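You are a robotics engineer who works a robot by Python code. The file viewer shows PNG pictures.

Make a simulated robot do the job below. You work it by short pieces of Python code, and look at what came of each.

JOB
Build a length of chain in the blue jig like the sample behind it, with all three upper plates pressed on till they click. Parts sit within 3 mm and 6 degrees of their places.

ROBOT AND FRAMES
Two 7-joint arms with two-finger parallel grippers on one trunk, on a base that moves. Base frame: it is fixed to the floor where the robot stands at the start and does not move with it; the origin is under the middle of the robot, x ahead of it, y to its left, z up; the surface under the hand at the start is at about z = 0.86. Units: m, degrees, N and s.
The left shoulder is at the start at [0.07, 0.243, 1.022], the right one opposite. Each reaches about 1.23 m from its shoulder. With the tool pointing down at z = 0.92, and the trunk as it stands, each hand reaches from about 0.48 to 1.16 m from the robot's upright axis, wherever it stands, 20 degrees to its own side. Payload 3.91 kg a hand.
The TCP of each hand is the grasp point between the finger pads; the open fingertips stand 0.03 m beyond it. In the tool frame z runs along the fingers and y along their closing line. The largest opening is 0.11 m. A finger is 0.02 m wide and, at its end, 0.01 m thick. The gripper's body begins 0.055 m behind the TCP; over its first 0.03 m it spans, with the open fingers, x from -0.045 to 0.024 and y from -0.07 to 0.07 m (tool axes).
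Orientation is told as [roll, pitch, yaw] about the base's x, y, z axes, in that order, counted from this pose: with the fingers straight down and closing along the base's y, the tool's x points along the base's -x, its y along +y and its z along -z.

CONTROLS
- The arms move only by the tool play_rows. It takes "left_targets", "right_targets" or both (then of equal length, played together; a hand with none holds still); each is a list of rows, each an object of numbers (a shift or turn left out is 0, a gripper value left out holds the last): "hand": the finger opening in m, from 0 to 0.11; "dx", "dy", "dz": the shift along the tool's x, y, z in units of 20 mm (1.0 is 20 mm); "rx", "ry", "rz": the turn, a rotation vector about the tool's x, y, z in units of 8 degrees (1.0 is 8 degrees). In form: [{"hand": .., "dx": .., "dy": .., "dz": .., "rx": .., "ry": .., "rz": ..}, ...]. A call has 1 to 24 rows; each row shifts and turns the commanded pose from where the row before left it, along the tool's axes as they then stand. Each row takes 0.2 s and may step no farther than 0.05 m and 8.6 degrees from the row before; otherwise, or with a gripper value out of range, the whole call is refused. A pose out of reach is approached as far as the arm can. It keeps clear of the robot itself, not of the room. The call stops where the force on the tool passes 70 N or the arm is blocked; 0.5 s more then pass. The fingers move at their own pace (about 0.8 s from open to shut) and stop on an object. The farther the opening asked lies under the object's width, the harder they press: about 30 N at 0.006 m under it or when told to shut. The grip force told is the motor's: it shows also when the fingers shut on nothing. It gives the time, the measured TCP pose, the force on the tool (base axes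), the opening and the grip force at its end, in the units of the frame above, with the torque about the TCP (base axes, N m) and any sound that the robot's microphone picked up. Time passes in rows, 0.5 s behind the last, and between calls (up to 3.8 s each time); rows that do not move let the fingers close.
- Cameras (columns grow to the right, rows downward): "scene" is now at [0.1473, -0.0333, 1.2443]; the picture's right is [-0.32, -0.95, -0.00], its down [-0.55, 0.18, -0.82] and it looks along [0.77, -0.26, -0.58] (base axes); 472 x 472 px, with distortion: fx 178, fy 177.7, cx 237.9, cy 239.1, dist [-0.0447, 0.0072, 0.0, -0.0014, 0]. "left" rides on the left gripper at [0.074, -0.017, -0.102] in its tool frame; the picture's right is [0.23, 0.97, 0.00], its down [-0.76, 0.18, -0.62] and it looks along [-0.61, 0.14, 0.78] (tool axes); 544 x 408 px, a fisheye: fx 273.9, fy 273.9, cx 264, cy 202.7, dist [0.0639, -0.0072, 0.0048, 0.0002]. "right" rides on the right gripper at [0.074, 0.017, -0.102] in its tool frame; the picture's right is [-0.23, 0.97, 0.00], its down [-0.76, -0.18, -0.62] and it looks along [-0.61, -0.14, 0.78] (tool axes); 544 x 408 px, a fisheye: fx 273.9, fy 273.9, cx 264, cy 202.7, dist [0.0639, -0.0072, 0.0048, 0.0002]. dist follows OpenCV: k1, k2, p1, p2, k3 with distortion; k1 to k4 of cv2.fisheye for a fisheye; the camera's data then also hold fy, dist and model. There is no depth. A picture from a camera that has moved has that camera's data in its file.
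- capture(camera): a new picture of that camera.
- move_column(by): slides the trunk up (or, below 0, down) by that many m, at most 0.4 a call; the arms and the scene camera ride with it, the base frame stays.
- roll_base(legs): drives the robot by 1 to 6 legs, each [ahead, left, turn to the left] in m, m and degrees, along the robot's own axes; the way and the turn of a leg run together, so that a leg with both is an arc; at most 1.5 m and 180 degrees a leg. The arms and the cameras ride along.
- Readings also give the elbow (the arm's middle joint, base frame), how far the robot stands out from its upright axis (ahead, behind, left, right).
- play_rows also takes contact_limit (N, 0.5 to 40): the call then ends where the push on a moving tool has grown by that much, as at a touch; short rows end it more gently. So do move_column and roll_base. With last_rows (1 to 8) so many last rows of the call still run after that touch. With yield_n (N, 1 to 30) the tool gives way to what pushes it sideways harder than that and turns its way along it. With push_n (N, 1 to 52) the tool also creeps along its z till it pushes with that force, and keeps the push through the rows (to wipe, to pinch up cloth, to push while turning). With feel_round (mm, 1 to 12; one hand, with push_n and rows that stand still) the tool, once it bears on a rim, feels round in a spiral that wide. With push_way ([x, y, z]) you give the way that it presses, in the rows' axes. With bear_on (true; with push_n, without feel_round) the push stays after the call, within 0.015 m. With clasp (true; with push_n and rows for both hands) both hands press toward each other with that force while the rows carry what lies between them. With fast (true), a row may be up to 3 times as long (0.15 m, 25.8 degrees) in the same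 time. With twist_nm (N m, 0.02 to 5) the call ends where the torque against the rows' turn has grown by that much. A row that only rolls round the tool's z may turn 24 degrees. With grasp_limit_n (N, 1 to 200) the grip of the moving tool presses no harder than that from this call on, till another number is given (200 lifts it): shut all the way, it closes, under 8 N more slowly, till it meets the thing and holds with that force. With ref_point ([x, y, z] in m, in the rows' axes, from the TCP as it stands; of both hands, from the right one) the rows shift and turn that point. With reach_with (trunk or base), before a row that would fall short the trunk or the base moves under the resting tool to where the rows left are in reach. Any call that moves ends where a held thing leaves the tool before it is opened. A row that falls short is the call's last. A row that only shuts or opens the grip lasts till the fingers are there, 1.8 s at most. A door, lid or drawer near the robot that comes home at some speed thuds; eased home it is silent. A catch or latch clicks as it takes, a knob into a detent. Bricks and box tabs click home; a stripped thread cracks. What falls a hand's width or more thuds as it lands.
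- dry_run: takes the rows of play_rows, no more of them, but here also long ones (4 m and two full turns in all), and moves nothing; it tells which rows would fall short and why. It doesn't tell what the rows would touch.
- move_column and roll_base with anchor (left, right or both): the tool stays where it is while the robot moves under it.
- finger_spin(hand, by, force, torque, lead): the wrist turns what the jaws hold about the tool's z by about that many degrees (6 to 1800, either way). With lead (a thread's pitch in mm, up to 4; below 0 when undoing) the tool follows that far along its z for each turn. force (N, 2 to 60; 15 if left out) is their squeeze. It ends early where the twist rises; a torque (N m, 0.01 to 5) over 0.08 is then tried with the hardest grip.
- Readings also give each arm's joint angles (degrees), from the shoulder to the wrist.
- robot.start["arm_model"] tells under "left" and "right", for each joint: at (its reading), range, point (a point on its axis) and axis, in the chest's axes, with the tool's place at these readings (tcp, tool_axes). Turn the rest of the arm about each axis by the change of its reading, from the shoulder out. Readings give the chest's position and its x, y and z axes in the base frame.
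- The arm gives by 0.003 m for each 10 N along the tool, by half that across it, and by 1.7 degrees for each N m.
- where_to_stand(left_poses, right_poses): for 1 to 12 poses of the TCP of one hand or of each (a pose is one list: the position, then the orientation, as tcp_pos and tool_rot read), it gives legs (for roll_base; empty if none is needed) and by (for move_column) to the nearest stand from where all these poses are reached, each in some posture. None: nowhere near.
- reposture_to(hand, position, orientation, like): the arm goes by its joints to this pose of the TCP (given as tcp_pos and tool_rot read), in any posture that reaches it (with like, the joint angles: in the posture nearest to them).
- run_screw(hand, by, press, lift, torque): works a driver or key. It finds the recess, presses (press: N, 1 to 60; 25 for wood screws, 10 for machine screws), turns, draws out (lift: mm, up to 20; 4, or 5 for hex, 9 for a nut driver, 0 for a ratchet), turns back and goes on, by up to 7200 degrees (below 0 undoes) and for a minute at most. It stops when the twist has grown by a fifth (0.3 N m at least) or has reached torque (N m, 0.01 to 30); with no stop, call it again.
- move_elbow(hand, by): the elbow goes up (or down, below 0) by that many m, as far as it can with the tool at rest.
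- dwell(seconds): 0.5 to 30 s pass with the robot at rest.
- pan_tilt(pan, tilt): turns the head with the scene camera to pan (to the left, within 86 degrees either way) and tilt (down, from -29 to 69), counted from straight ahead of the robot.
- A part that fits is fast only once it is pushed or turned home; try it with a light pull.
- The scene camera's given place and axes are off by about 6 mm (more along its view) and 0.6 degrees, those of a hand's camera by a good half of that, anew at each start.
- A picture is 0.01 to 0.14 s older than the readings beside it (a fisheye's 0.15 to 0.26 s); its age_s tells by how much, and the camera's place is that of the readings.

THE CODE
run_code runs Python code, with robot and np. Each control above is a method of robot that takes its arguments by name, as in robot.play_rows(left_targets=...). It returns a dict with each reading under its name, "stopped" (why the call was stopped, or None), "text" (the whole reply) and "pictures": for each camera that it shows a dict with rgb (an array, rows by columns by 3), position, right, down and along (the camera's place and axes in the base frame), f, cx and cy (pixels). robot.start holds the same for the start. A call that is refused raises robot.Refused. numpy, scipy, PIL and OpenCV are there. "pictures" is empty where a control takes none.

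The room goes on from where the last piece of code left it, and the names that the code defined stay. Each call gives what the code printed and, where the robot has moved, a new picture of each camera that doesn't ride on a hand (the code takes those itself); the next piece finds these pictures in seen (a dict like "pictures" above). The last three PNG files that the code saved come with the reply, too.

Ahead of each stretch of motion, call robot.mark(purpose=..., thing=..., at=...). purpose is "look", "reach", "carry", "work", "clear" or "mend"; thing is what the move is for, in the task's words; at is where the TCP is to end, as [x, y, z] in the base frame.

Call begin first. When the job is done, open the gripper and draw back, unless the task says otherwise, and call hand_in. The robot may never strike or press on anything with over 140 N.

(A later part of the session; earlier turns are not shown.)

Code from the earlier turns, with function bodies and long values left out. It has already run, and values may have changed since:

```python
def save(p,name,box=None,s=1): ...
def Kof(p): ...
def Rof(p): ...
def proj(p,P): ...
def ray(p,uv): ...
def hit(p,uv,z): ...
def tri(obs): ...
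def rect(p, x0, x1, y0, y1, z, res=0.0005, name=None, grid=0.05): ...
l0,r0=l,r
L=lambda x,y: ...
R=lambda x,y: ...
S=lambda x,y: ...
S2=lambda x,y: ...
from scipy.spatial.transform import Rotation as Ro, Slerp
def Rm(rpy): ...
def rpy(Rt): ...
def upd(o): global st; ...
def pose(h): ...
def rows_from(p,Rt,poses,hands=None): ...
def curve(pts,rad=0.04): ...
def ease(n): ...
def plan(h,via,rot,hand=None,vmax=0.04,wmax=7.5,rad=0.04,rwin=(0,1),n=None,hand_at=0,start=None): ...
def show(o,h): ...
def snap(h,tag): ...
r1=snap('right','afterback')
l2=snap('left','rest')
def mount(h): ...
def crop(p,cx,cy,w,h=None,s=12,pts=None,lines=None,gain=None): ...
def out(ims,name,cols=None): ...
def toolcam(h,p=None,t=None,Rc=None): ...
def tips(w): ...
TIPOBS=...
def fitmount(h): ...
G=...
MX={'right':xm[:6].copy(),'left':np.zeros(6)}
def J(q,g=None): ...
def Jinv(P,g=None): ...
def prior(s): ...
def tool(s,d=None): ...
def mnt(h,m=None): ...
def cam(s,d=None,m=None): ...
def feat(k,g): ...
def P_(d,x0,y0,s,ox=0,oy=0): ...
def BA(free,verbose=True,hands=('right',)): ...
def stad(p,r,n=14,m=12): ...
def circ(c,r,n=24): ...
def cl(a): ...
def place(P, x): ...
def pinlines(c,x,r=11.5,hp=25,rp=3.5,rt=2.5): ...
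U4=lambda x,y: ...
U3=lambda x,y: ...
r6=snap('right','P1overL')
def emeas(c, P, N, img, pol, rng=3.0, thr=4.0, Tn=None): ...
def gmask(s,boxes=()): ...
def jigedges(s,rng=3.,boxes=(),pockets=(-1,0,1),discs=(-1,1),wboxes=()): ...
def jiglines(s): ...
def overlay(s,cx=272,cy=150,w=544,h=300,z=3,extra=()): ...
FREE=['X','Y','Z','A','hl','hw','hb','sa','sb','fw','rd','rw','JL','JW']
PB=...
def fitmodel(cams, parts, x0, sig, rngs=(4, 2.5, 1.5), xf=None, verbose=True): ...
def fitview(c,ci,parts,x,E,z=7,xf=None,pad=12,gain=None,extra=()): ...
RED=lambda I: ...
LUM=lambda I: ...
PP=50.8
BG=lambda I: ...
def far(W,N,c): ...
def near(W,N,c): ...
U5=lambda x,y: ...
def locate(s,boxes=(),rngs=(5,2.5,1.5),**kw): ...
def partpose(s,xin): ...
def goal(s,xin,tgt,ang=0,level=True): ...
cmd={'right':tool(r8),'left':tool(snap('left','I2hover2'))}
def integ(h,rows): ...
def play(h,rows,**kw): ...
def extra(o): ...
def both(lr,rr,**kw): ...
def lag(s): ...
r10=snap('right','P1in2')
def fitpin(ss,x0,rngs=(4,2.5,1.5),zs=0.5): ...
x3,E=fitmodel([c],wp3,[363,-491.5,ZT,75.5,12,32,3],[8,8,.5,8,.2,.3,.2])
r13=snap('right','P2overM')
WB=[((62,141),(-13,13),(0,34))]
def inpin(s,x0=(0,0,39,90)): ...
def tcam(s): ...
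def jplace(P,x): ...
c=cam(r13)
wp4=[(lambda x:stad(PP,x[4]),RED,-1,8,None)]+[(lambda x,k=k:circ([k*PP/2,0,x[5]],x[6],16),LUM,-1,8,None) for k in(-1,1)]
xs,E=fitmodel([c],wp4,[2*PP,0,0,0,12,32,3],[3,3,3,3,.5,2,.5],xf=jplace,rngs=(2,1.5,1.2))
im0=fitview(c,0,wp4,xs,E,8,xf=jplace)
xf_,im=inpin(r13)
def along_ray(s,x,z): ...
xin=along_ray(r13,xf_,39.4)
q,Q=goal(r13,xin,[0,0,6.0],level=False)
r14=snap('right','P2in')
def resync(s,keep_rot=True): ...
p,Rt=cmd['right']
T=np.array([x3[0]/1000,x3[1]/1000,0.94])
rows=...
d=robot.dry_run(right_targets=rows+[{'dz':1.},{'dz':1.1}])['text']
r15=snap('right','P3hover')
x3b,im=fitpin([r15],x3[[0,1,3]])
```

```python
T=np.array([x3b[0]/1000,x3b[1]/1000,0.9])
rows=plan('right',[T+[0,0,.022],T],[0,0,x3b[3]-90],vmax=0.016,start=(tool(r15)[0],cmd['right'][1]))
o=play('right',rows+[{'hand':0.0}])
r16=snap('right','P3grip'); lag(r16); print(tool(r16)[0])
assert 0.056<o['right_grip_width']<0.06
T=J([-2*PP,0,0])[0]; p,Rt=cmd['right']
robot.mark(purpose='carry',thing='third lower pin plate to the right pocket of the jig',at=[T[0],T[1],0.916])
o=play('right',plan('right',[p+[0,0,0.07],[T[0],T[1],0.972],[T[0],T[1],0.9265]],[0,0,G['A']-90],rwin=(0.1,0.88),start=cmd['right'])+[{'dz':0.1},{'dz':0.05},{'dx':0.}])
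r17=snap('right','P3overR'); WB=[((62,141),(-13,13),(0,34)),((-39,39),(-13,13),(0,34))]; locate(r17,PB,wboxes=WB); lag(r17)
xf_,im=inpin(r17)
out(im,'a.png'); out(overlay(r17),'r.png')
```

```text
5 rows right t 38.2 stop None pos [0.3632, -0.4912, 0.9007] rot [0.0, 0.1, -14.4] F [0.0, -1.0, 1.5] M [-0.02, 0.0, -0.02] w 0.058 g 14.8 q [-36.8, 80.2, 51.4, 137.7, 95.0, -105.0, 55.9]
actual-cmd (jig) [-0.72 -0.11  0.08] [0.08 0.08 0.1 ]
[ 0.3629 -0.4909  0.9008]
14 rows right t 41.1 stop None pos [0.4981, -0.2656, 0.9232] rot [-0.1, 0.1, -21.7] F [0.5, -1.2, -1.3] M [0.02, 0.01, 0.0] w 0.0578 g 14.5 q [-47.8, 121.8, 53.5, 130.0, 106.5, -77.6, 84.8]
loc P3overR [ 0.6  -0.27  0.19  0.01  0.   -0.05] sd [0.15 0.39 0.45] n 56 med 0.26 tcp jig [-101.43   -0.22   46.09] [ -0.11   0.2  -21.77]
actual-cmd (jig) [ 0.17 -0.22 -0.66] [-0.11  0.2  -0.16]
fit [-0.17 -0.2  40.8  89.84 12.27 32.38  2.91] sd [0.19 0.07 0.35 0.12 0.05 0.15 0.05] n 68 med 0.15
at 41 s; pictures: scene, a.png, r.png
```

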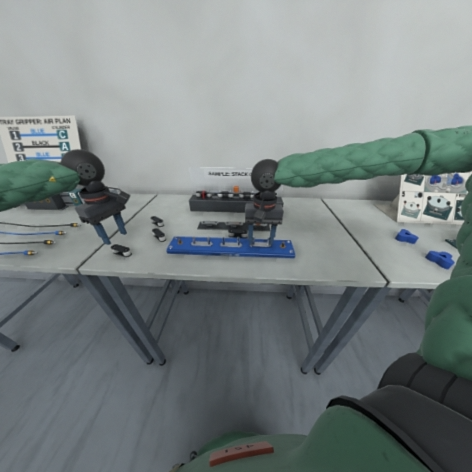

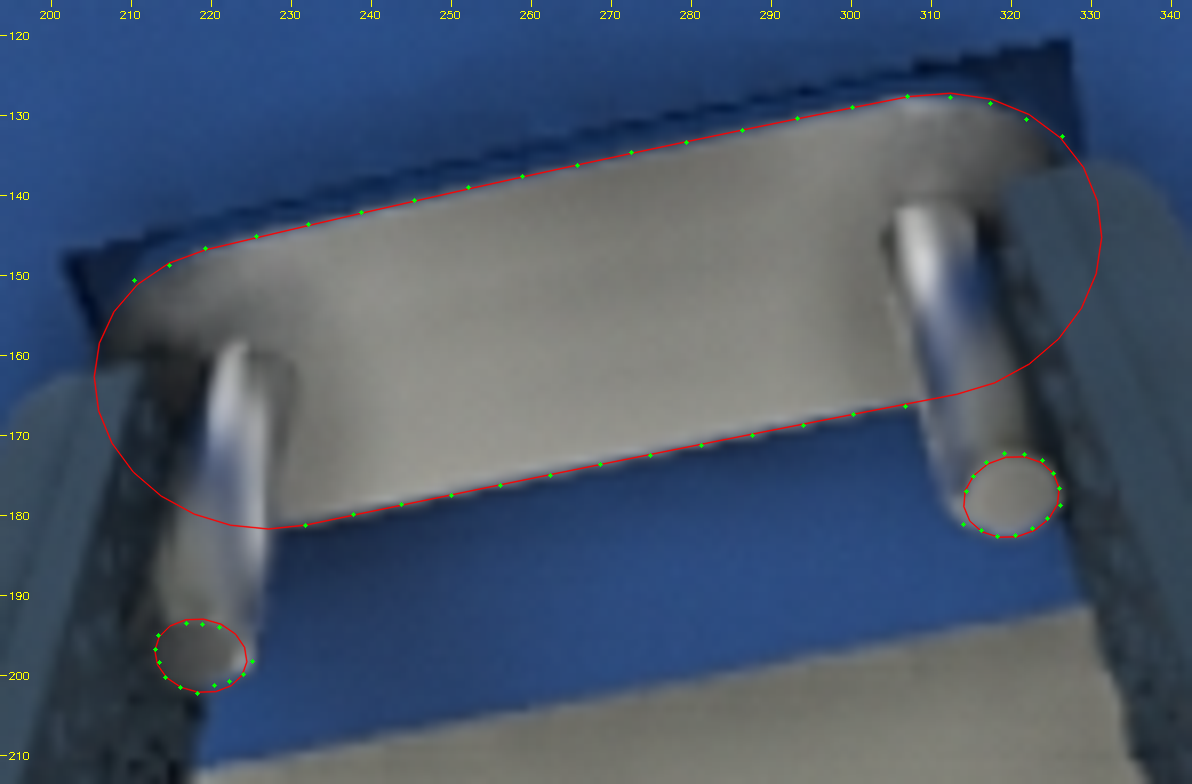

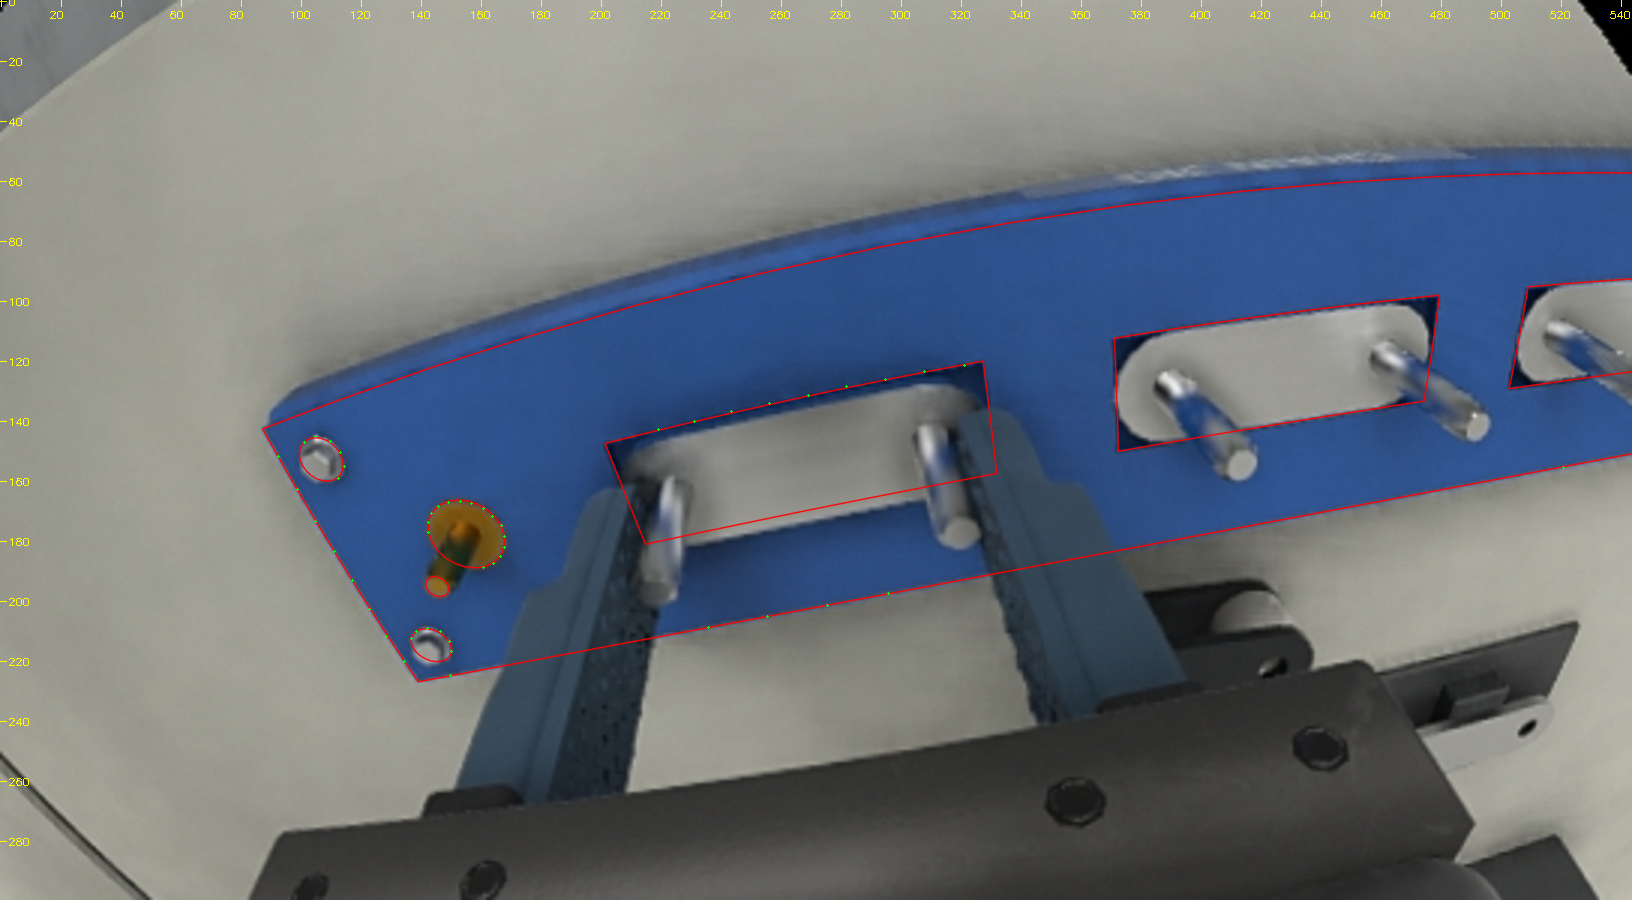

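```python
c=cam(r17); xs,E=fitmodel([c],wp4,[0,0,0,0,12,32.3,2.8],[3,3,3,3,.1,.2,.1],xf=jplace,rngs=(2,1.5,1.2))
xin=along_ray(r17,xf_,39.9); print(xin)
q,Q=goal(r17,xin,[-2*PP,-0.1,5.4],level=False); p,Rt=tool(r17)
rows=rows_from(p,Rt,[(q+[0,0,-d/1000],Q) for d in(0,1.0,2.2,3.4,4.6,5.8,7,8,9,10)])
o=play('right',rows,contact_limit=7)
r18=snap('right','P3in'); locate(r18,PB,wboxes=WB); goal(r18,xin,[-2*PP,0,0]); lag(r18)
out([overlay(r18,268,160,180,100,7),crop(r18,268,160,180,100,s=7)],'a.png',1)
```

```text
fit [-0.51  0.29 -0.18 -0.26 12.01 32.37  2.81] sd [0.17 0.16 0.3  0.11 0.05 0.12 0.04] n 87 med 0.09
[ 0.309  -0.1063 39.9    89.8443]
part in jig [-101.61   -0.67    6.19] ang -0.0 err [-0.01 -0.57  0.79] -0.0
10 rows right t 43.6 stop stopped in row 10 (right hand): the force on the tool changed by as much as was asked; the commanded pose now lies on the row's line, as far along as the tool got pos [0.4989, -0.2665, 0.9174] rot [-0.1, 0.1, -21.7] F [-0.4, -0.9, -0.6] M [0.0, 0.0, 0.0] w 0.0578 g 14.2 q [-48.1, 122.0, 53.0, 130.0, 106.0, -77.0, 84.9]
  >> stopped in row 10 (right hand): the force on the tool changed by as much as was asked; the commanded pose now lies on the row's line, as far along as the tool got
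loc P3in [ 0.05  0.85 -0.35 -0.01  0.01  0.01] sd [0.2  0.45 0.47] n 48 med 0.2 tcp jig [-100.87    0.27   40.36] [ -0.05   0.15 -21.69]
part in jig [-101.01   -0.15    0.46] ang 0.08 err [ 0.59 -0.15  0.46] 0.08
actual-cmd (jig) [ 0.7  -0.33  4.4 ] [-0.05  0.15 -0.08]
at 44 s; pictures: scene, a.png
```

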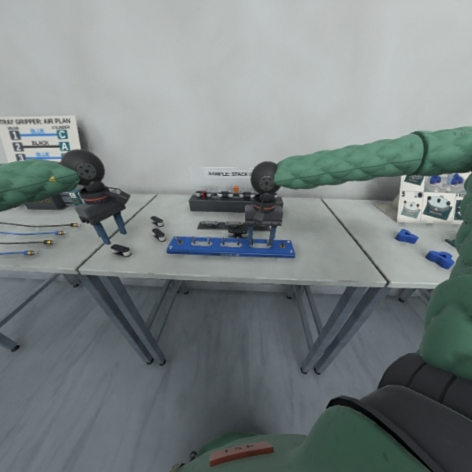

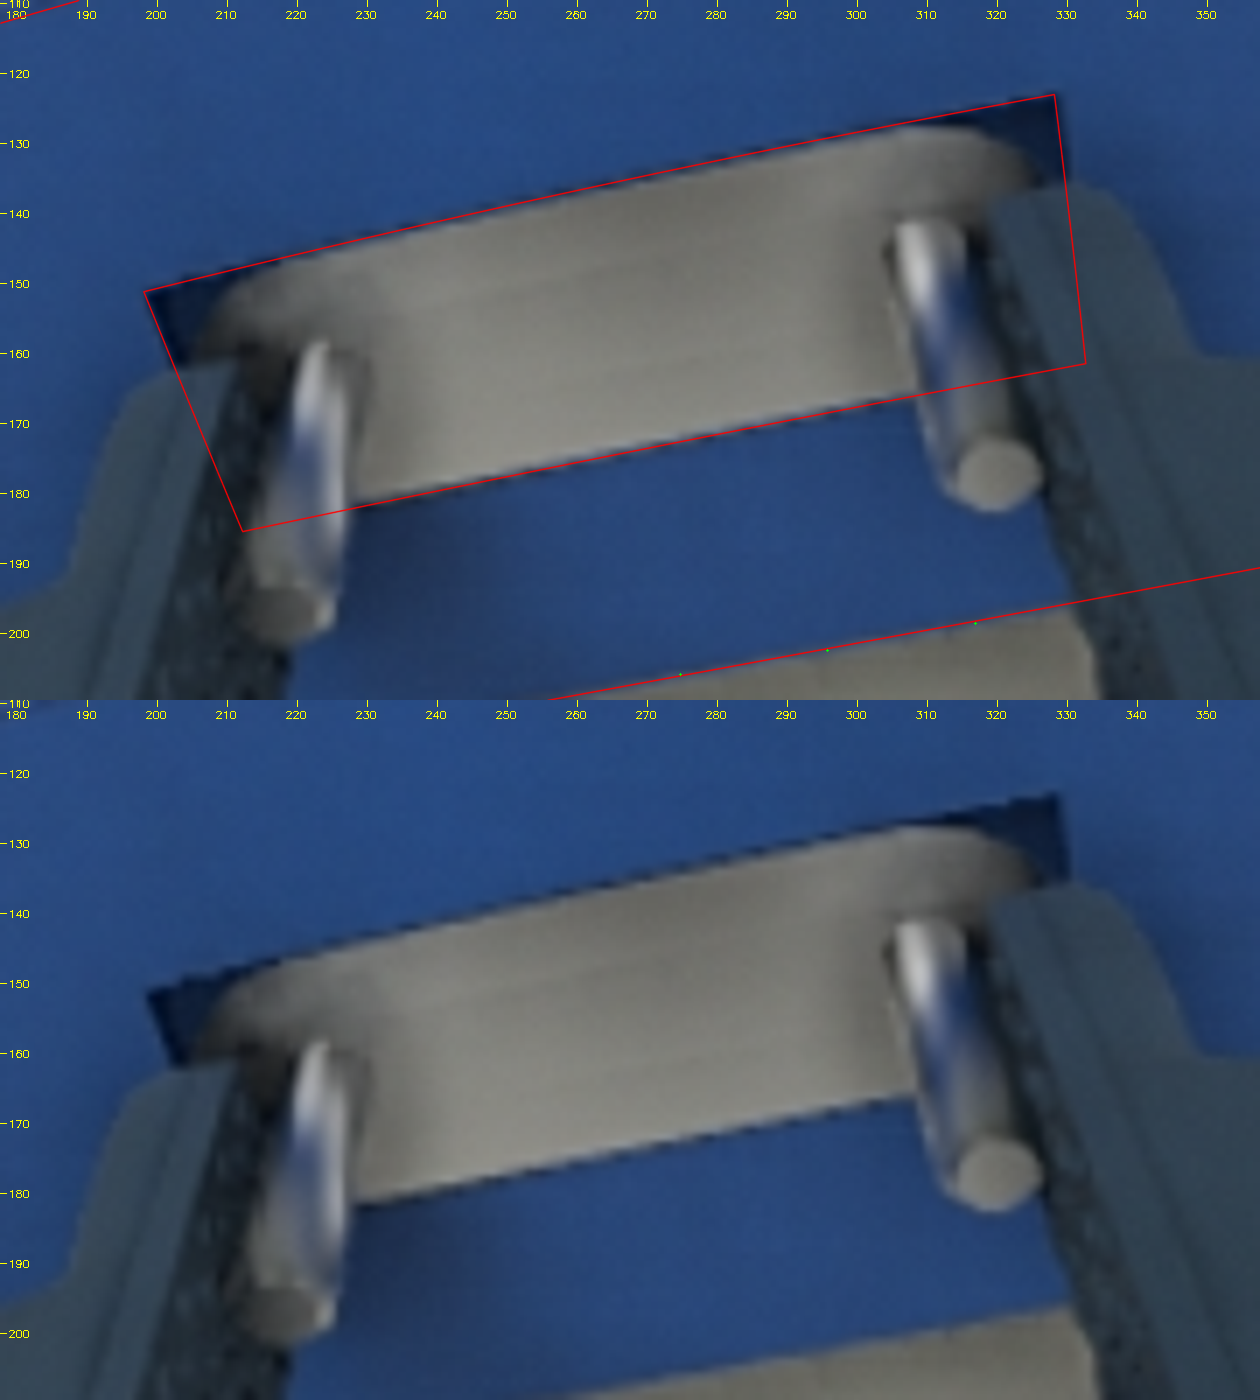

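```python
def sidevis(t):
    def f(W,N,c):
        v=W-c['position']; return np.sum(v[:,:2]*N[:,:2],1)/np.abs(v[:,2])*np.sign(t)>abs(t)
    return f
# x: X,Y,Ztop,ang,r,H,hole r
lp=[(lambda x:stad(PP,x[4]),LUM,1,10,sidevis(0.03)),(lambda x:(stad(PP,x[4])[0]-[0,0,x[5]],stad(PP,x[4])[1]),LUM,1,10,sidevis(-0.03))]
def fitlink(ss,x0,sig=(8,8,1,8,.3,1),rngs=(5,3,1.5),z=6,boxes=()):
    cs=[cam(s) for s in ss]
    for c,s in zip(cs,ss): c['mask']=gmask(s,boxes)
    x,E=fitmodel(cs,lp,x0,sig,rngs=rngs)
    return x,[fitview(c,i,lp,x,E,z,gain=0.7,extra=[cl(proj(c,place(circ([k*PP/2,0,0],4.5)[0],x))) for k in(-1,1)]) for i,c in enumerate(cs)]
print(hit(cam(r13),[(231.6,254),(296,248)],0.881),hit(cam(r0),[(444,121),(466,130)],0.881))
H2=hit(cam(r13),[(231.6,254),(296,248)],0.881)*1000
xI4,ims=fitlink([r0,r1,r13,r17],[*H2.mean(0),np.degrees(np.arctan2(*(H2[1]-H2[0])[[1,0]])),12,22.5],sig=(8,8,3,8,.5,3)); out(ims,'a.png',2); print(Jinv(xI4[:3]/1000))
l5=snap('left','I2hover3')
ims=[]
for s in (l2,l5):
    uv=proj(toolcam('left'),tips(s['w'])); print(uv)
    for k in(0,2): ims.append(crop(s,*uv[k:k+2].mean(0),50,s=10,pts=uv))
out(ims,'l.png',2)
```

```text
[[ 0.592 -0.242  0.881]
 [ 0.615 -0.197  0.881]] [[ 0.5922 -0.2438  0.881 ]
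 [ 0.6134 -0.1989  0.881 ]]
fit [ 603.77 -220.    880.36   63.52   12.01   23.1 ] sd [0.16 0.17 0.36 0.23 0.12 0.44] n 111 med 0.12
[-20.4045  80.6022   3.6092]
[[166.5361 126.4682]
 [165.2437 158.5477]
 [360.0951 166.6778]
 [346.8379 193.6253]]
[[221.6589 136.2606]
 [216.6086 167.8204]
 [311.8981 155.1346]
 [301.0191 184.1709]]
at 44 s; pictures: a.png, l.png
```

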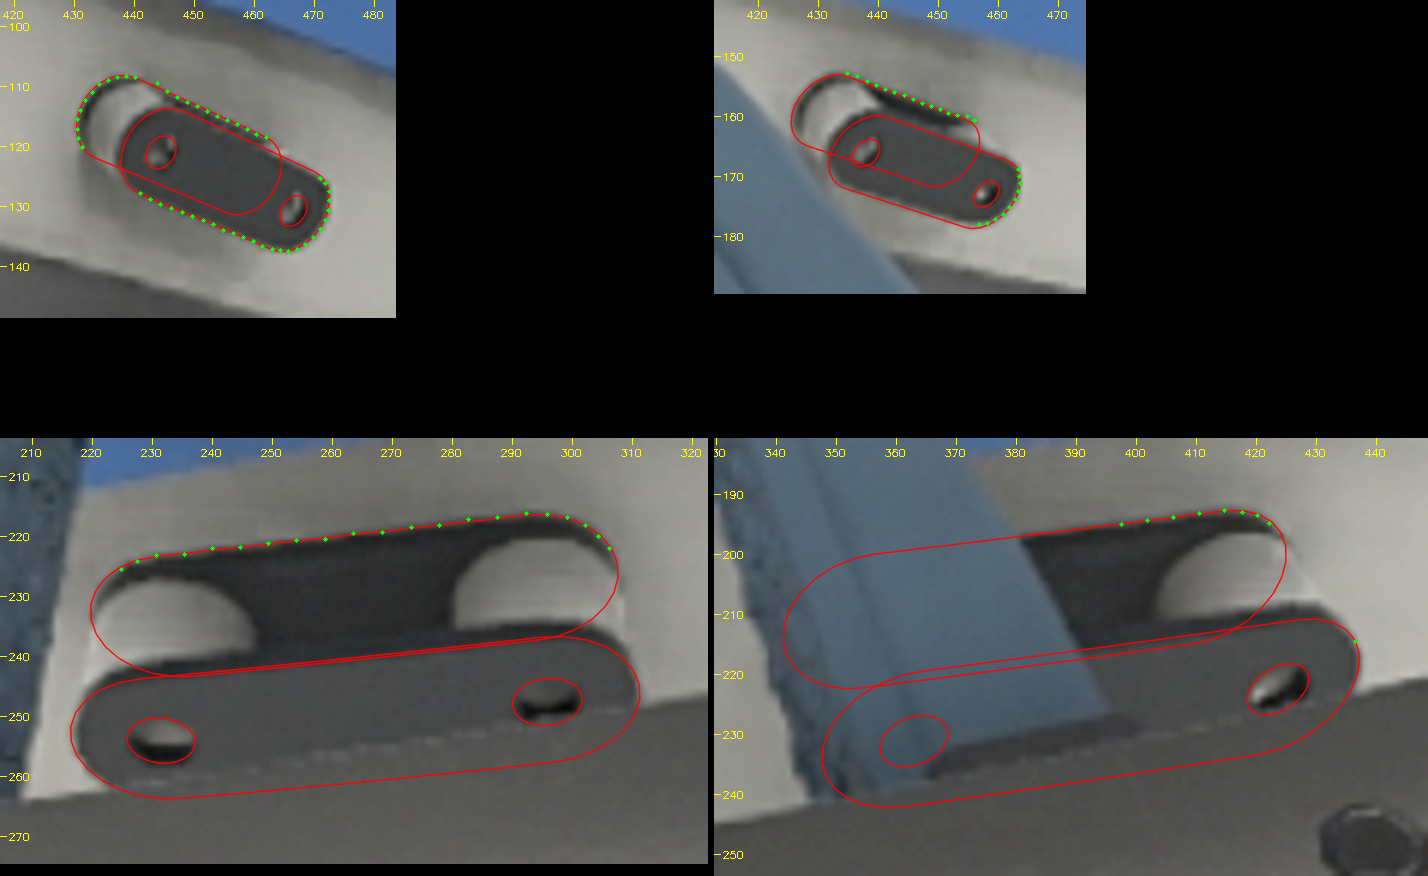

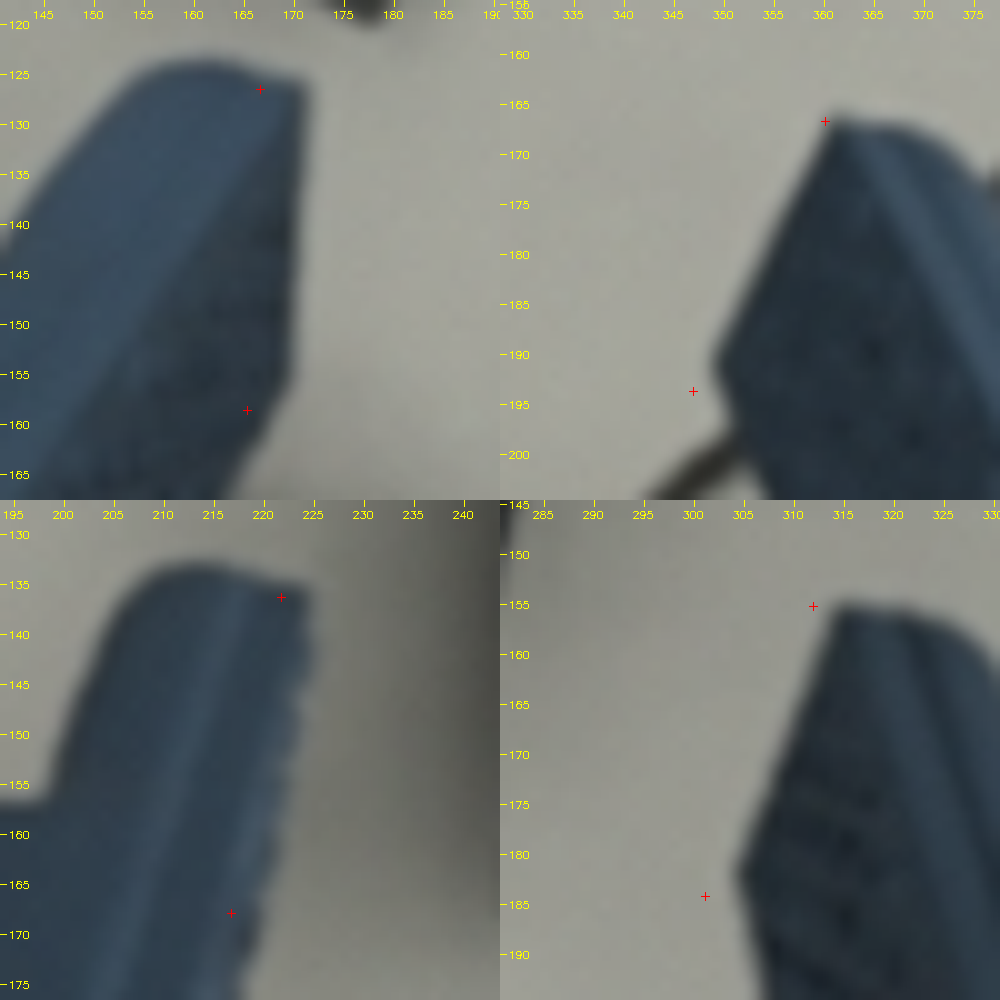

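```python
TIPOBS['left']=[(0.1099,[(171.5,125.4),(169.6,156.4),(360.6,165.9),(348.6,190.8)]),(0.0499,[(225.3,135.2),(220.9,165.6),(314.1,154.5),(303.9,182.0)])]
MX['left']=fitmount('left')[:6]
locate(l2); BA(['fw'],hands=('left',))
out(overlay(l2,250,50,200,100,6),'r.png')
def Hinit(a,b,z=880.5):
    a=np.array(a)*1000;b=np.array(b)*1000; return [*(a+b)/2,z,np.degrees(np.arctan2(b[1]-a[1],b[0]-a[0])),12,22.8]
res_=[]
for a,b in(((0.6663,0.0539),(0.7088,0.0774)),((0.6146,0.1653),(0.6458,0.2042)),((0.7757,0.0604),(0.8162,0.0894))):
    for ss in([l0],[l2],[l5],[r6]):
        try: fitlink(ss,Hinit(a,b),sig=(8,8,.1,8,.1,.1),rngs=(7,4,2,1.5))
        except Exception as e: print('-')
    x,ims=fitlink([l0,l2,l5],Hinit(a,b),sig=(8,8,3,8,.5,1),rngs=(7,4,2,1.5),z=4); res_.append((x,ims)); print()
xI1,xI2,xI3=[a[0] for a in res_]
out(sum([a[1] for a in res_],[]),'a.png',3)
```

```text
[ 0.0158 -2.166  -2.8668 -0.0635  0.0368 -0.1047 -0.3798] [-0.1092  0.2946  0.1479 -0.2013  0.492  -0.2161 -0.1204  0.4378  0.3859
  0.3013 -0.3518 -0.1464 -0.0894 -0.2467 -0.3509 -0.2226  0.0016 -0.2166
 -0.2867 -0.0635  0.0368 -0.1047 -0.2279]
loc rest [ 0.28  0.23  0.36  0.01 -0.01 -0.  ] sd [0.38 0.39 0.99] n 47 med 0.27 tcp jig [215.66  47.72 260.02] [0.12 0.08 0.08]
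left rest [ 0.1   0.26  0.34  0.01 -0.   -0.  ] rms 0.44
{'fw': (-0.35, 0.14)}
{'left': array([ 0.19, -2.05, -2.82, -0.04, -0.03, -0.06])} [0.59 0.64 0.46 0.2  0.2  0.16]
fit [690.21  67.79 880.49  28.58  11.8   22.8 ] sd [0.21 0.15 0.1  0.32 0.08 0.1 ] n 49 med 0.11
fit [691.98  70.14 880.48  27.74  10.22  22.77] sd [0.28 0.19 0.1  0.43 0.14 0.1 ] n 43 med 0.36
fit [689.67  68.6  880.5   28.19  12.01  22.8 ] sd [0.15 0.1  0.1  0.24 0.06 0.1 ] n 40 med 0.01
fit [689.98  68.28 880.53  28.41  12.04  22.86] sd [0.18 0.11 0.1  0.19 0.05 0.11] n 58 med 0.12
fit [690.36  68.1  879.7   28.44  11.76  24.75] sd [0.13 0.08 0.28 0.17 0.1  0.53] n 114 med 0.12

fit [629.64 188.77 880.49  52.39  11.88  22.78] sd [0.15 0.16 0.1  0.33 0.08 0.1 ] n 55 med 0.12
fit [629.82 188.74 880.49  52.61  11.86  22.79] sd [0.14 0.17 0.1  0.34 0.08 0.1 ] n 55 med 0.12
fit [630.03 189.51 880.49  52.08  11.93  22.8 ] sd [0.08 0.09 0.1  0.18 0.05 0.1 ] n 45 med 0.11
fit [630.2  184.75 880.5   51.27  12.    22.8 ] sd [8.  8.  0.1 8.  0.1 0.1] n 6 med 0.0
fit [629.98 189.41 880.17  52.21  11.9   23.  ] sd [0.08 0.17 0.4  0.15 0.09 0.58] n 143 med 0.16

fit [799.63  76.48 880.5   34.52  11.99  22.8 ] sd [0.18 0.16 0.1  0.4  0.08 0.1 ] n 40 med 0.1
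fit [799.86  76.38 880.5   33.91  11.88  22.8 ] sd [0.2  0.15 0.1  0.38 0.08 0.1 ] n 55 med 0.13
fit [800.24  77.67 880.47  34.21  11.94  22.81] sd [0.17 0.1  0.1  0.23 0.06 0.1 ] n 57 med 0.12
fit [800.61  77.34 880.52  34.39  12.01  22.84] sd [0.31 0.21 0.1  0.34 0.08 0.1 ] n 46 med 0.13
fit [800.84  77.04 879.84  34.42  11.74  23.72] sd [0.19 0.09 0.18 0.2  0.11 0.37] n 138 med 0.14
at 44 s; pictures: r.png, a.png
```

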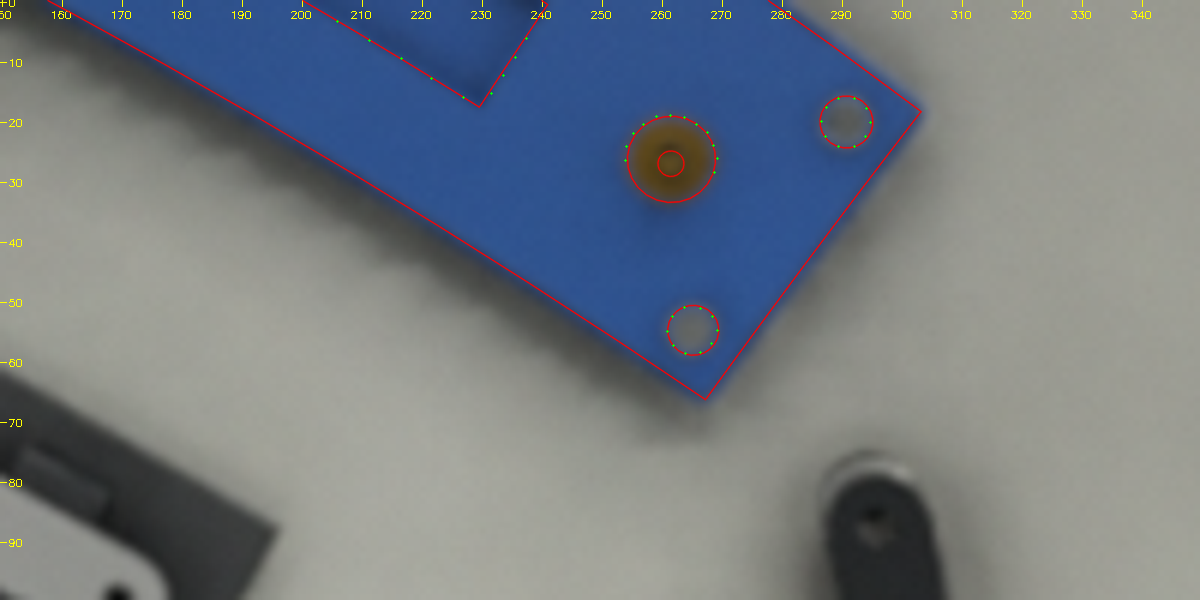

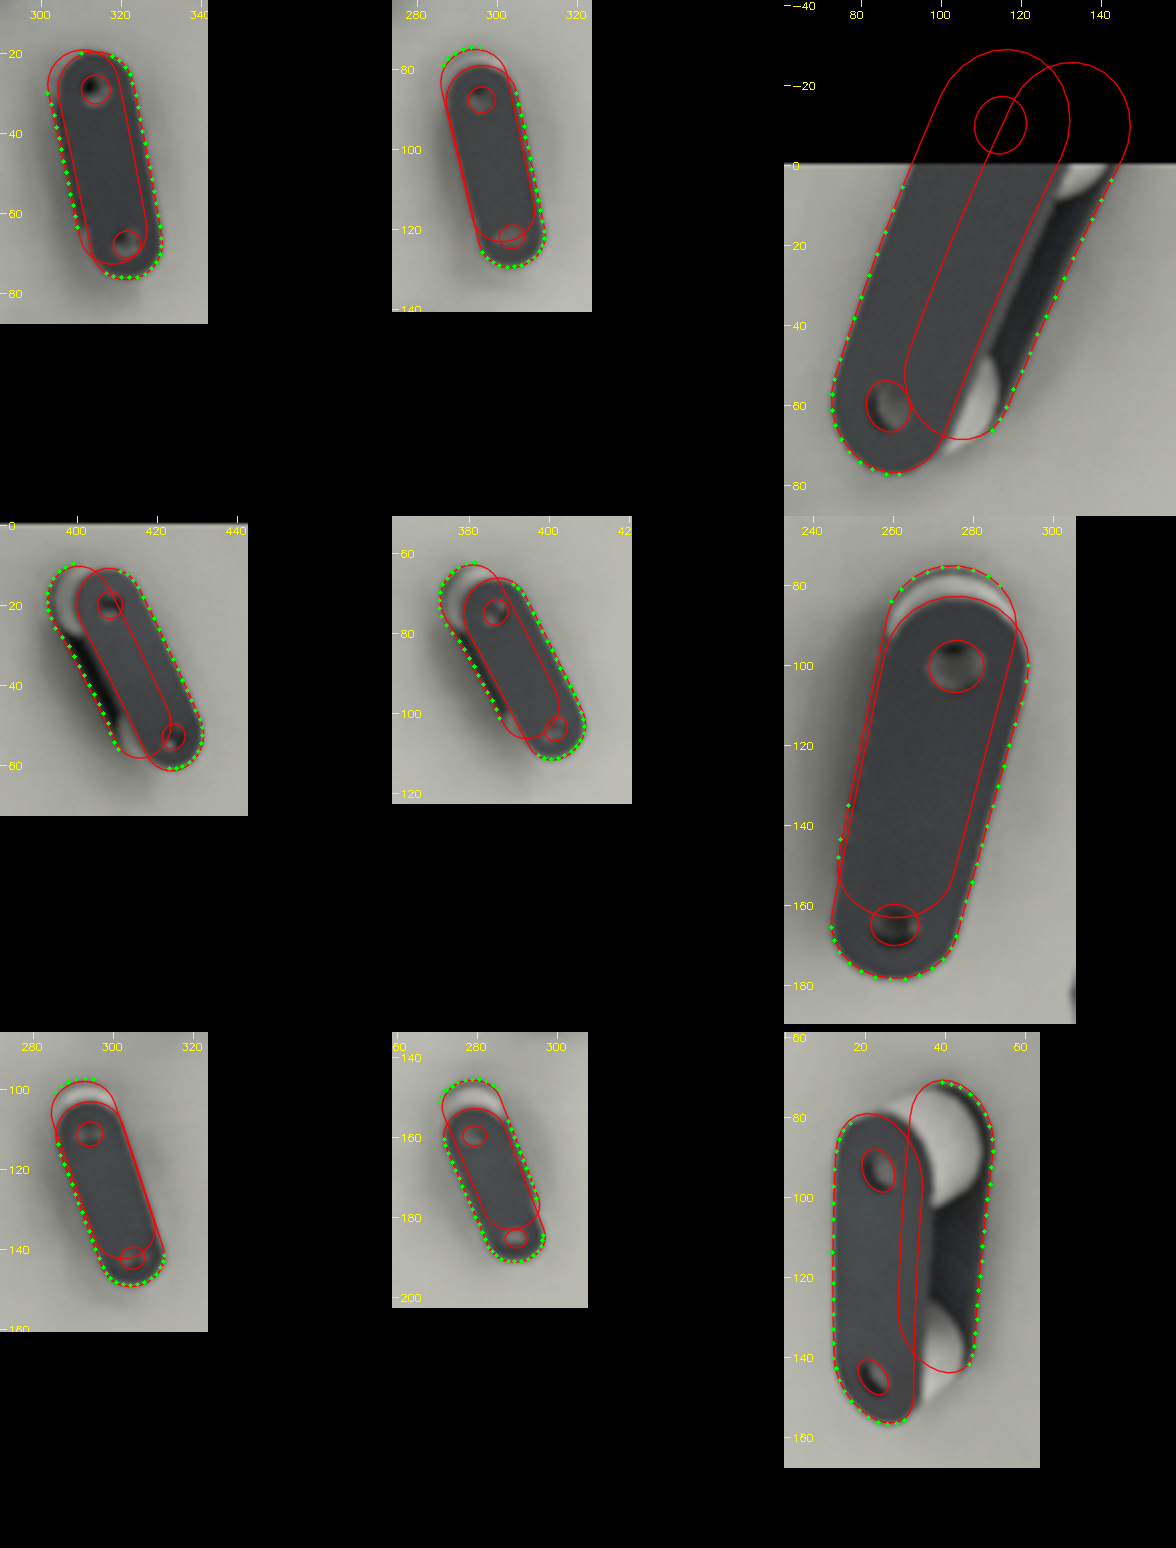

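```python
resync(r18); p,Rt=cmd['right']; T=np.array([xI4[0]/1000,xI4[1]/1000,0.935])
rows=plan('right',[p+[0,0,0.065],T+[0,0,0.05],T],[0,0,xI4[3]],start=cmd['right'],rwin=(0.13,0.97),hand=0.044,hand_at=4,wmax=8.3,rad=0.03)+[{'dx':0.}]
d=robot.dry_run(right_targets=rows+[{'dz':1.},{'dz':1.3}])['text']; print(d); assert 'every row' in d
robot.mark(purpose='clear',thing='third lower pin plate',at=list(map(float,p+[0,0,0.06])))
o=play('right',[{'hand':0.074}])
robot.mark(purpose='reach',thing='first inner link',at=[T[0],T[1],0.89])
o=play('right',rows)
r19=snap('right','I4hover'); lag(r19); out(overlay(r19),'r.png')
```

```text
every row is in reach
1 rows right t 44.1 stop None pos [0.499, -0.2668, 0.9169] rot [-0.1, 0.2, -21.7] F [-0.3, 0.0, 0.4] M [-0.01, 0.0, -0.01] w 0.074 g 0.0 q [-48.1, 122.0, 53.0, 130.0, 106.0, -76.9, 84.8]
16 rows right t 48.3 stop None pos [0.6034, -0.2212, 0.9334] rot [0.5, -0.2, 63.3] F [-0.1, 0.1, 0.3] M [-0.03, 0.02, -0.02] w 0.044 g 0.0 q [-53.0, 132.3, 56.6, 116.3, 110.0, -75.6, -4.4]
actual-cmd (jig) [-1.13  0.15 -1.65] [ 0.46 -0.18 -0.25]
at 48 s; pictures: scene, r.png
```

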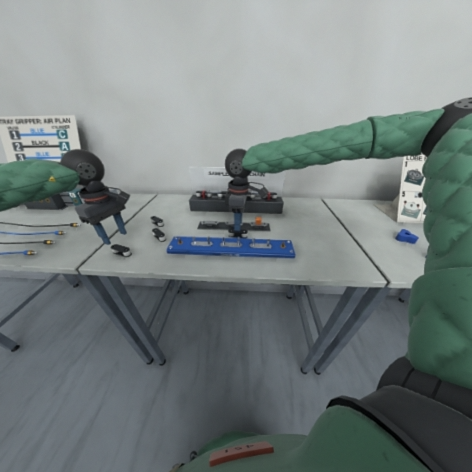

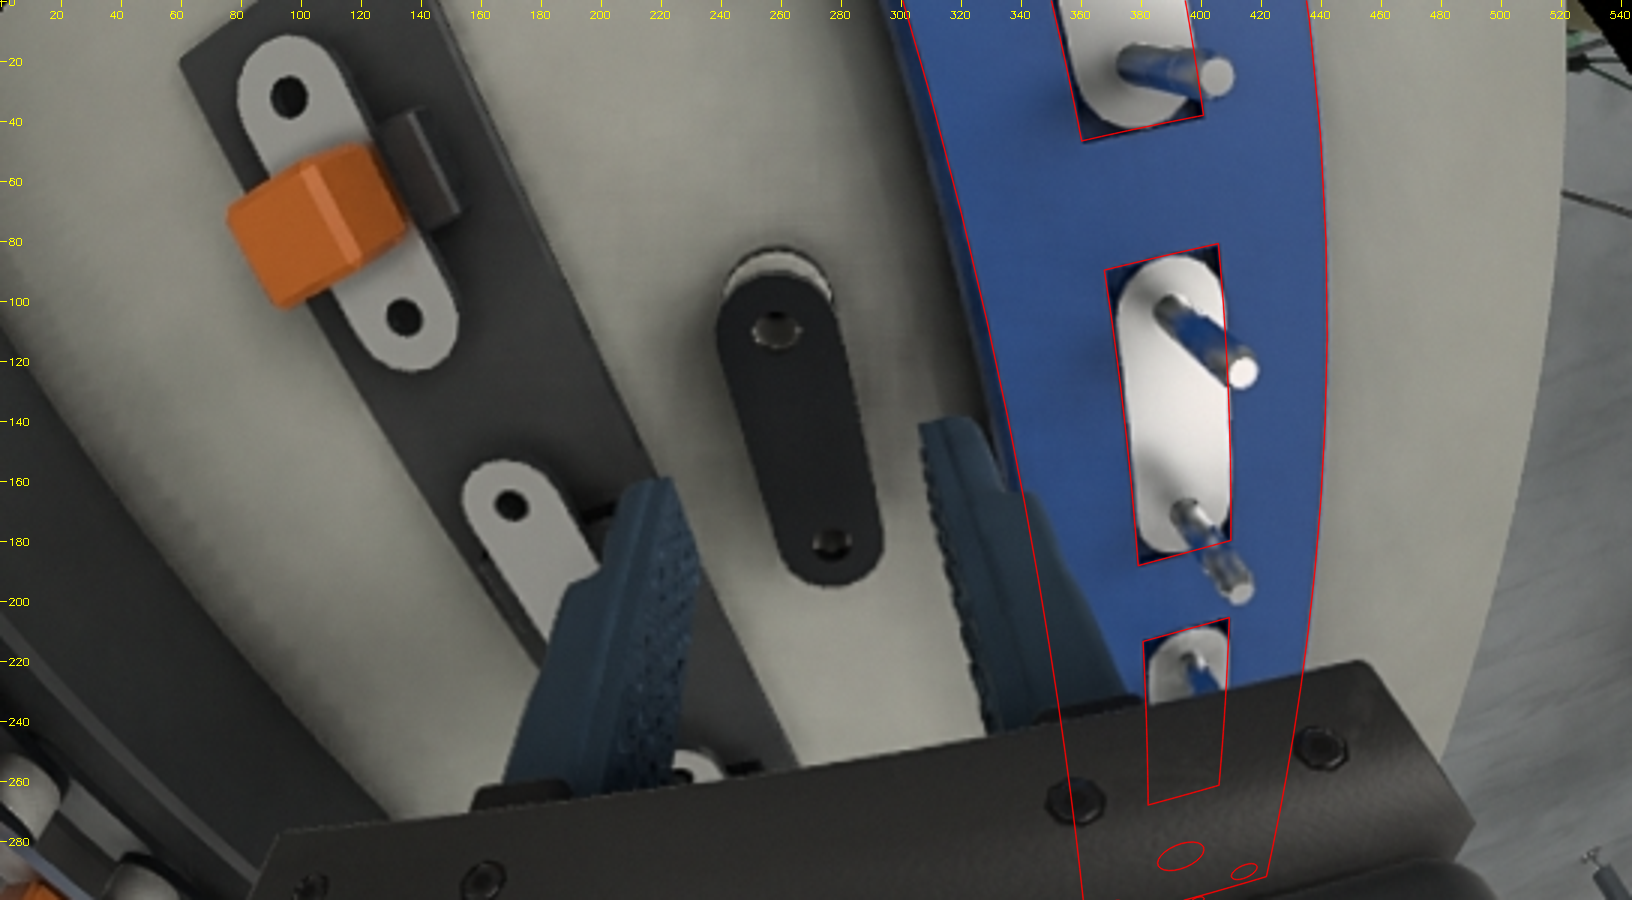

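```python
G.update({'a1':101.2,'b1':-0.4,'t1':0.1,'a0':-0.5,'b0':0.1,'t0':-0.1,'a-1':-101.1,'b-1':-0.1,'t-1':0.,'hp':32.3,'pr':12.0,'pt':2.8,'pz':0.})
def PLJ(P,k,g): return np.asarray(P,float)@Ro.from_euler('z',-g['t%d'%k],degrees=True).as_matrix().T+[g['a%d'%k],g['b%d'%k],g['pz']]
SOL=[(k*3.5*PP,0,4,0,19.3) for k in(-1,1)]+[((k+.5)*PP,0,4,0,32.2) for k in range(-3,3)]   # a, half length, r, z0, z1
def occl(Pj,cj,sol,skip=None):
    v=cj-Pj; v=v/v[:,2:3]; dz=np.arange(0.6,62,0.8); Q=Pj[:,None]+v[:,None]*dz[None,:,None]; o=np.zeros(len(Pj),bool)
    for a,hl,r,z0,z1 in sol:
        d=np.hypot(np.maximum(np.abs(Q[...,0]-a)-hl,0),Q[...,1]); o|=((d<r+2)&(Q[...,2]>z0)&(Q[...,2]<z1)).any(1)
    return o
def jigedges(s,rng=3.,boxes=(),**kw):
    s.setdefault('sol',list(SOL)); s['boxes']=boxes
    c=cam(s); I=s['rgb'].astype(float); RB=I[...,0]-I[...,2]; M=gmask(s,boxes); cj=Jinv(c['position']); E=[]
    def add(fn,N,img,pol,thr,sg,vis=None):
        Pj=fn(G); P=J(Pj); Nw=(J(Pj+N)-P)*1000
        m,uv,n=emeas(c,P,Nw,img,pol,rng,thr)
        if vis is not None: m&=vis
        ii=np.clip(np.round(uv).astype(int),0,[543,407]); m&=M[ii[:,1],ii[:,0]]==0
        m&=np.hypot(uv[:,0]-264,uv[:,1]-203)<322; m&=~occl(Pj,cj,s['sol'])
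        if m.sum()>=2: E.append((lambda g,fn=fn,m=m:fn(g)[m],uv[m],n[m],sg))
    def away(Pj,N):
        v=Pj-cj; return np.sum(v[:,:2]*N[:,:2],1)/np.abs(v[:,2]),np.sum(v[:,:2]*N[:,:2],1)/np.linalg.norm(v[:,:2],axis=1)
    for k in(-1,1):
        fn=lambda g,k=k:circ([k*3.5*g['p'],0,0.2],g['rd'],20)[0]; N=circ([0,0,0],1,20)[1]
        add(fn,N,I[...,0],-1,10,0.5)
        for j in(-1,1):
            fn=lambda g,k=k,j=j:circ([k*g['sa'],j*g['sb'],0.7],g['rw'],12)[0]; N=circ([0,0,0],1,12)[1]
            add(fn,N,RB,-1,8,0.7,away(fn(G),N)[0]<0.4)
    v=np.array([-.9,-.8,.8,.9]); u=np.array([-.95,-.91,.91,.95])
    for k in(-1,0,1):
        add(lambda g,k=k:PLJ(stad(PP,g['pr'],12,6)[0],k,g),stad(PP,12,12,6)[1],I[...,0],-1,12,0.5)
        for j in(-1,1):
            add(lambda g,k=k,j=j:PLJ(circ([j*PP/2,0,g['hp']],g['pt'],12)[0],k,g),circ([0,0,0],1,12)[1],I[...,0],-1,8,0.6)
            add(lambda g,k=k,j=j:np.c_[2*k*g['p']+u*g['hl'],0*u+j*g['hw'],0*u],np.tile([0,j,0.],(4,1)),I[...,2],1,7,0.6)
            add(lambda g,k=k,j=j:np.c_[2*k*g['p']+j*g['hl']+0*v,v*g['hw'],0*v],np.tile([j,0,0.],(4,1)),I[...,2],1,7,0.6)
    u2=np.linspace(-.97,.97,30); v2=np.linspace(-.85,.85,8)
    for j in(-1,1):
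        fn=lambda g,j=j:np.c_[u2*209,0*u2+j*g['JW'],0*u2]; N=np.tile([0,j,0.],(30,1)); add(fn,N,I[...,0],1,15,0.6,away(fn(G),N)[0]>0.6)
        if 'BW' in G:
            fn=lambda g,j=j:np.c_[u2*209,0*u2+j*g['BW'],0*u2+g['BZ']]; a=away(fn(G),N)[0]; add(fn,N,I[...,0],1,10,0.6,(a>0.05)&(a<0.4))
        fn=lambda g,j=j:np.c_[0*v2+j*g['JL'],v2*36,0*v2]; N=np.tile([j,0,0.],(8,1)); add(fn,N,I[...,0],1,15,0.6,away(fn(G),N)[0]>0.6)
    s['edges']=E; s['mask']=M
locate(r19); lag(r19)
PLF=['a1','b1','t1','a0','b0','t0','a-1','b-1','t-1']
BA(FREE+['a0','b0','t0','a-1','b-1','hp'])
out(overlay(r19),'r.png')
xI4b,ims=fitlink([r19],xI4,sig=(8,8,.5,8,.2,.3)); out(ims,'a.png')
```

```text
loc I4hover [ 0.39 -0.27 -0.19  0.03  0.05  0.07] sd [0.11 0.15 0.24] n 125 med 0.42 tcp jig [-21.64  81.22  56.4 ] [ 0.52 -0.18 63.33]
actual-cmd (jig) [-1.24  0.61 -1.85] [ 0.52 -0.18 -0.19]
right start [-0.35  0.9  -0.35 -0.    0.02 -0.16] rms 0.55
right afterback [-3.09 -0.38  1.44  0.18  0.04  0.13] rms 0.54
right P1hover2 [ 0.9  -0.67 -0.69 -0.   -0.02  0.05] rms 0.45
right P1hover3 [ 0.64 -2.03 -0.31 -0.   -0.02  0.  ] rms 0.41
right P1grip [-0.45 -0.57  1.35  0.01  0.04  0.01] rms 0.32
right P1overL [-0.34  0.56 -0.38 -0.02  0.   -0.03] rms 0.47
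right P1near [-0.36  0.01  0.81  0.   -0.    0.04] rms 0.33
right P1near2 [-0.32  0.04  0.77 -0.01  0.01  0.04] rms 0.32
right P1in [ 0.11  1.03 -0.36  0.01  0.    0.03] rms 0.27
right P1in2 [-0.15  0.16 -0.57 -0.03  0.01  0.07] rms 0.26
right P2overM [ 0.39  1.35 -0.36  0.01 -0.01 -0.02] rms 0.41
right P2in [-0.44 -0.03  0.24  0.03 -0.02 -0.04] rms 0.37
right P3overR [ 0.62 -0.61  0.18  0.01 -0.   -0.05] rms 0.42
right P3in [ 0.07  0.47 -0.4   0.    0.01  0.01] rms 0.33
right I4hover [ 0.09 -0.9   0.21 -0.   -0.01 -0.02] rms 0.3
{'X': (536.34, 0.32), 'Y': (-171.74, 0.3), 'Z': (876.82, 0.44), 'A': (68.35, 0.09), 'hl': (37.84, 0.05), 'hw': (12.53, 0.02), 'hb': (19.35, 0.2), 'sa': (201.88, 0.07), 'sb': (26.95, 0.06), 'fw': (-0.29, 0.14), 'rd': (8.94, 0.03), 'rw': (5.42, 0.05), 'JL': (212.87, 0.09), 'JW': (37.92, 0.05), 'a0': (-0.44, 0.15), 'b0': (-0.28, 0.12), 't0': (-0.31, 0.18), 'a-1': (-101.55, 0.17), 'b-1': (-0.56, 0.16), 'hp': (32.33, 0.2)}
{'right': array([ 1.14, -1.97,  1.96, -0.25,  0.09,  0.14])} [0.25 0.21 0.36 0.03 0.05 0.09]
fit [ 604.01 -219.7   880.11   63.56   11.97   23.06] sd [0.13 0.2  0.43 0.16 0.09 0.3 ] n 43 med 0.1
at 48 s; pictures: r.png, a.png
```

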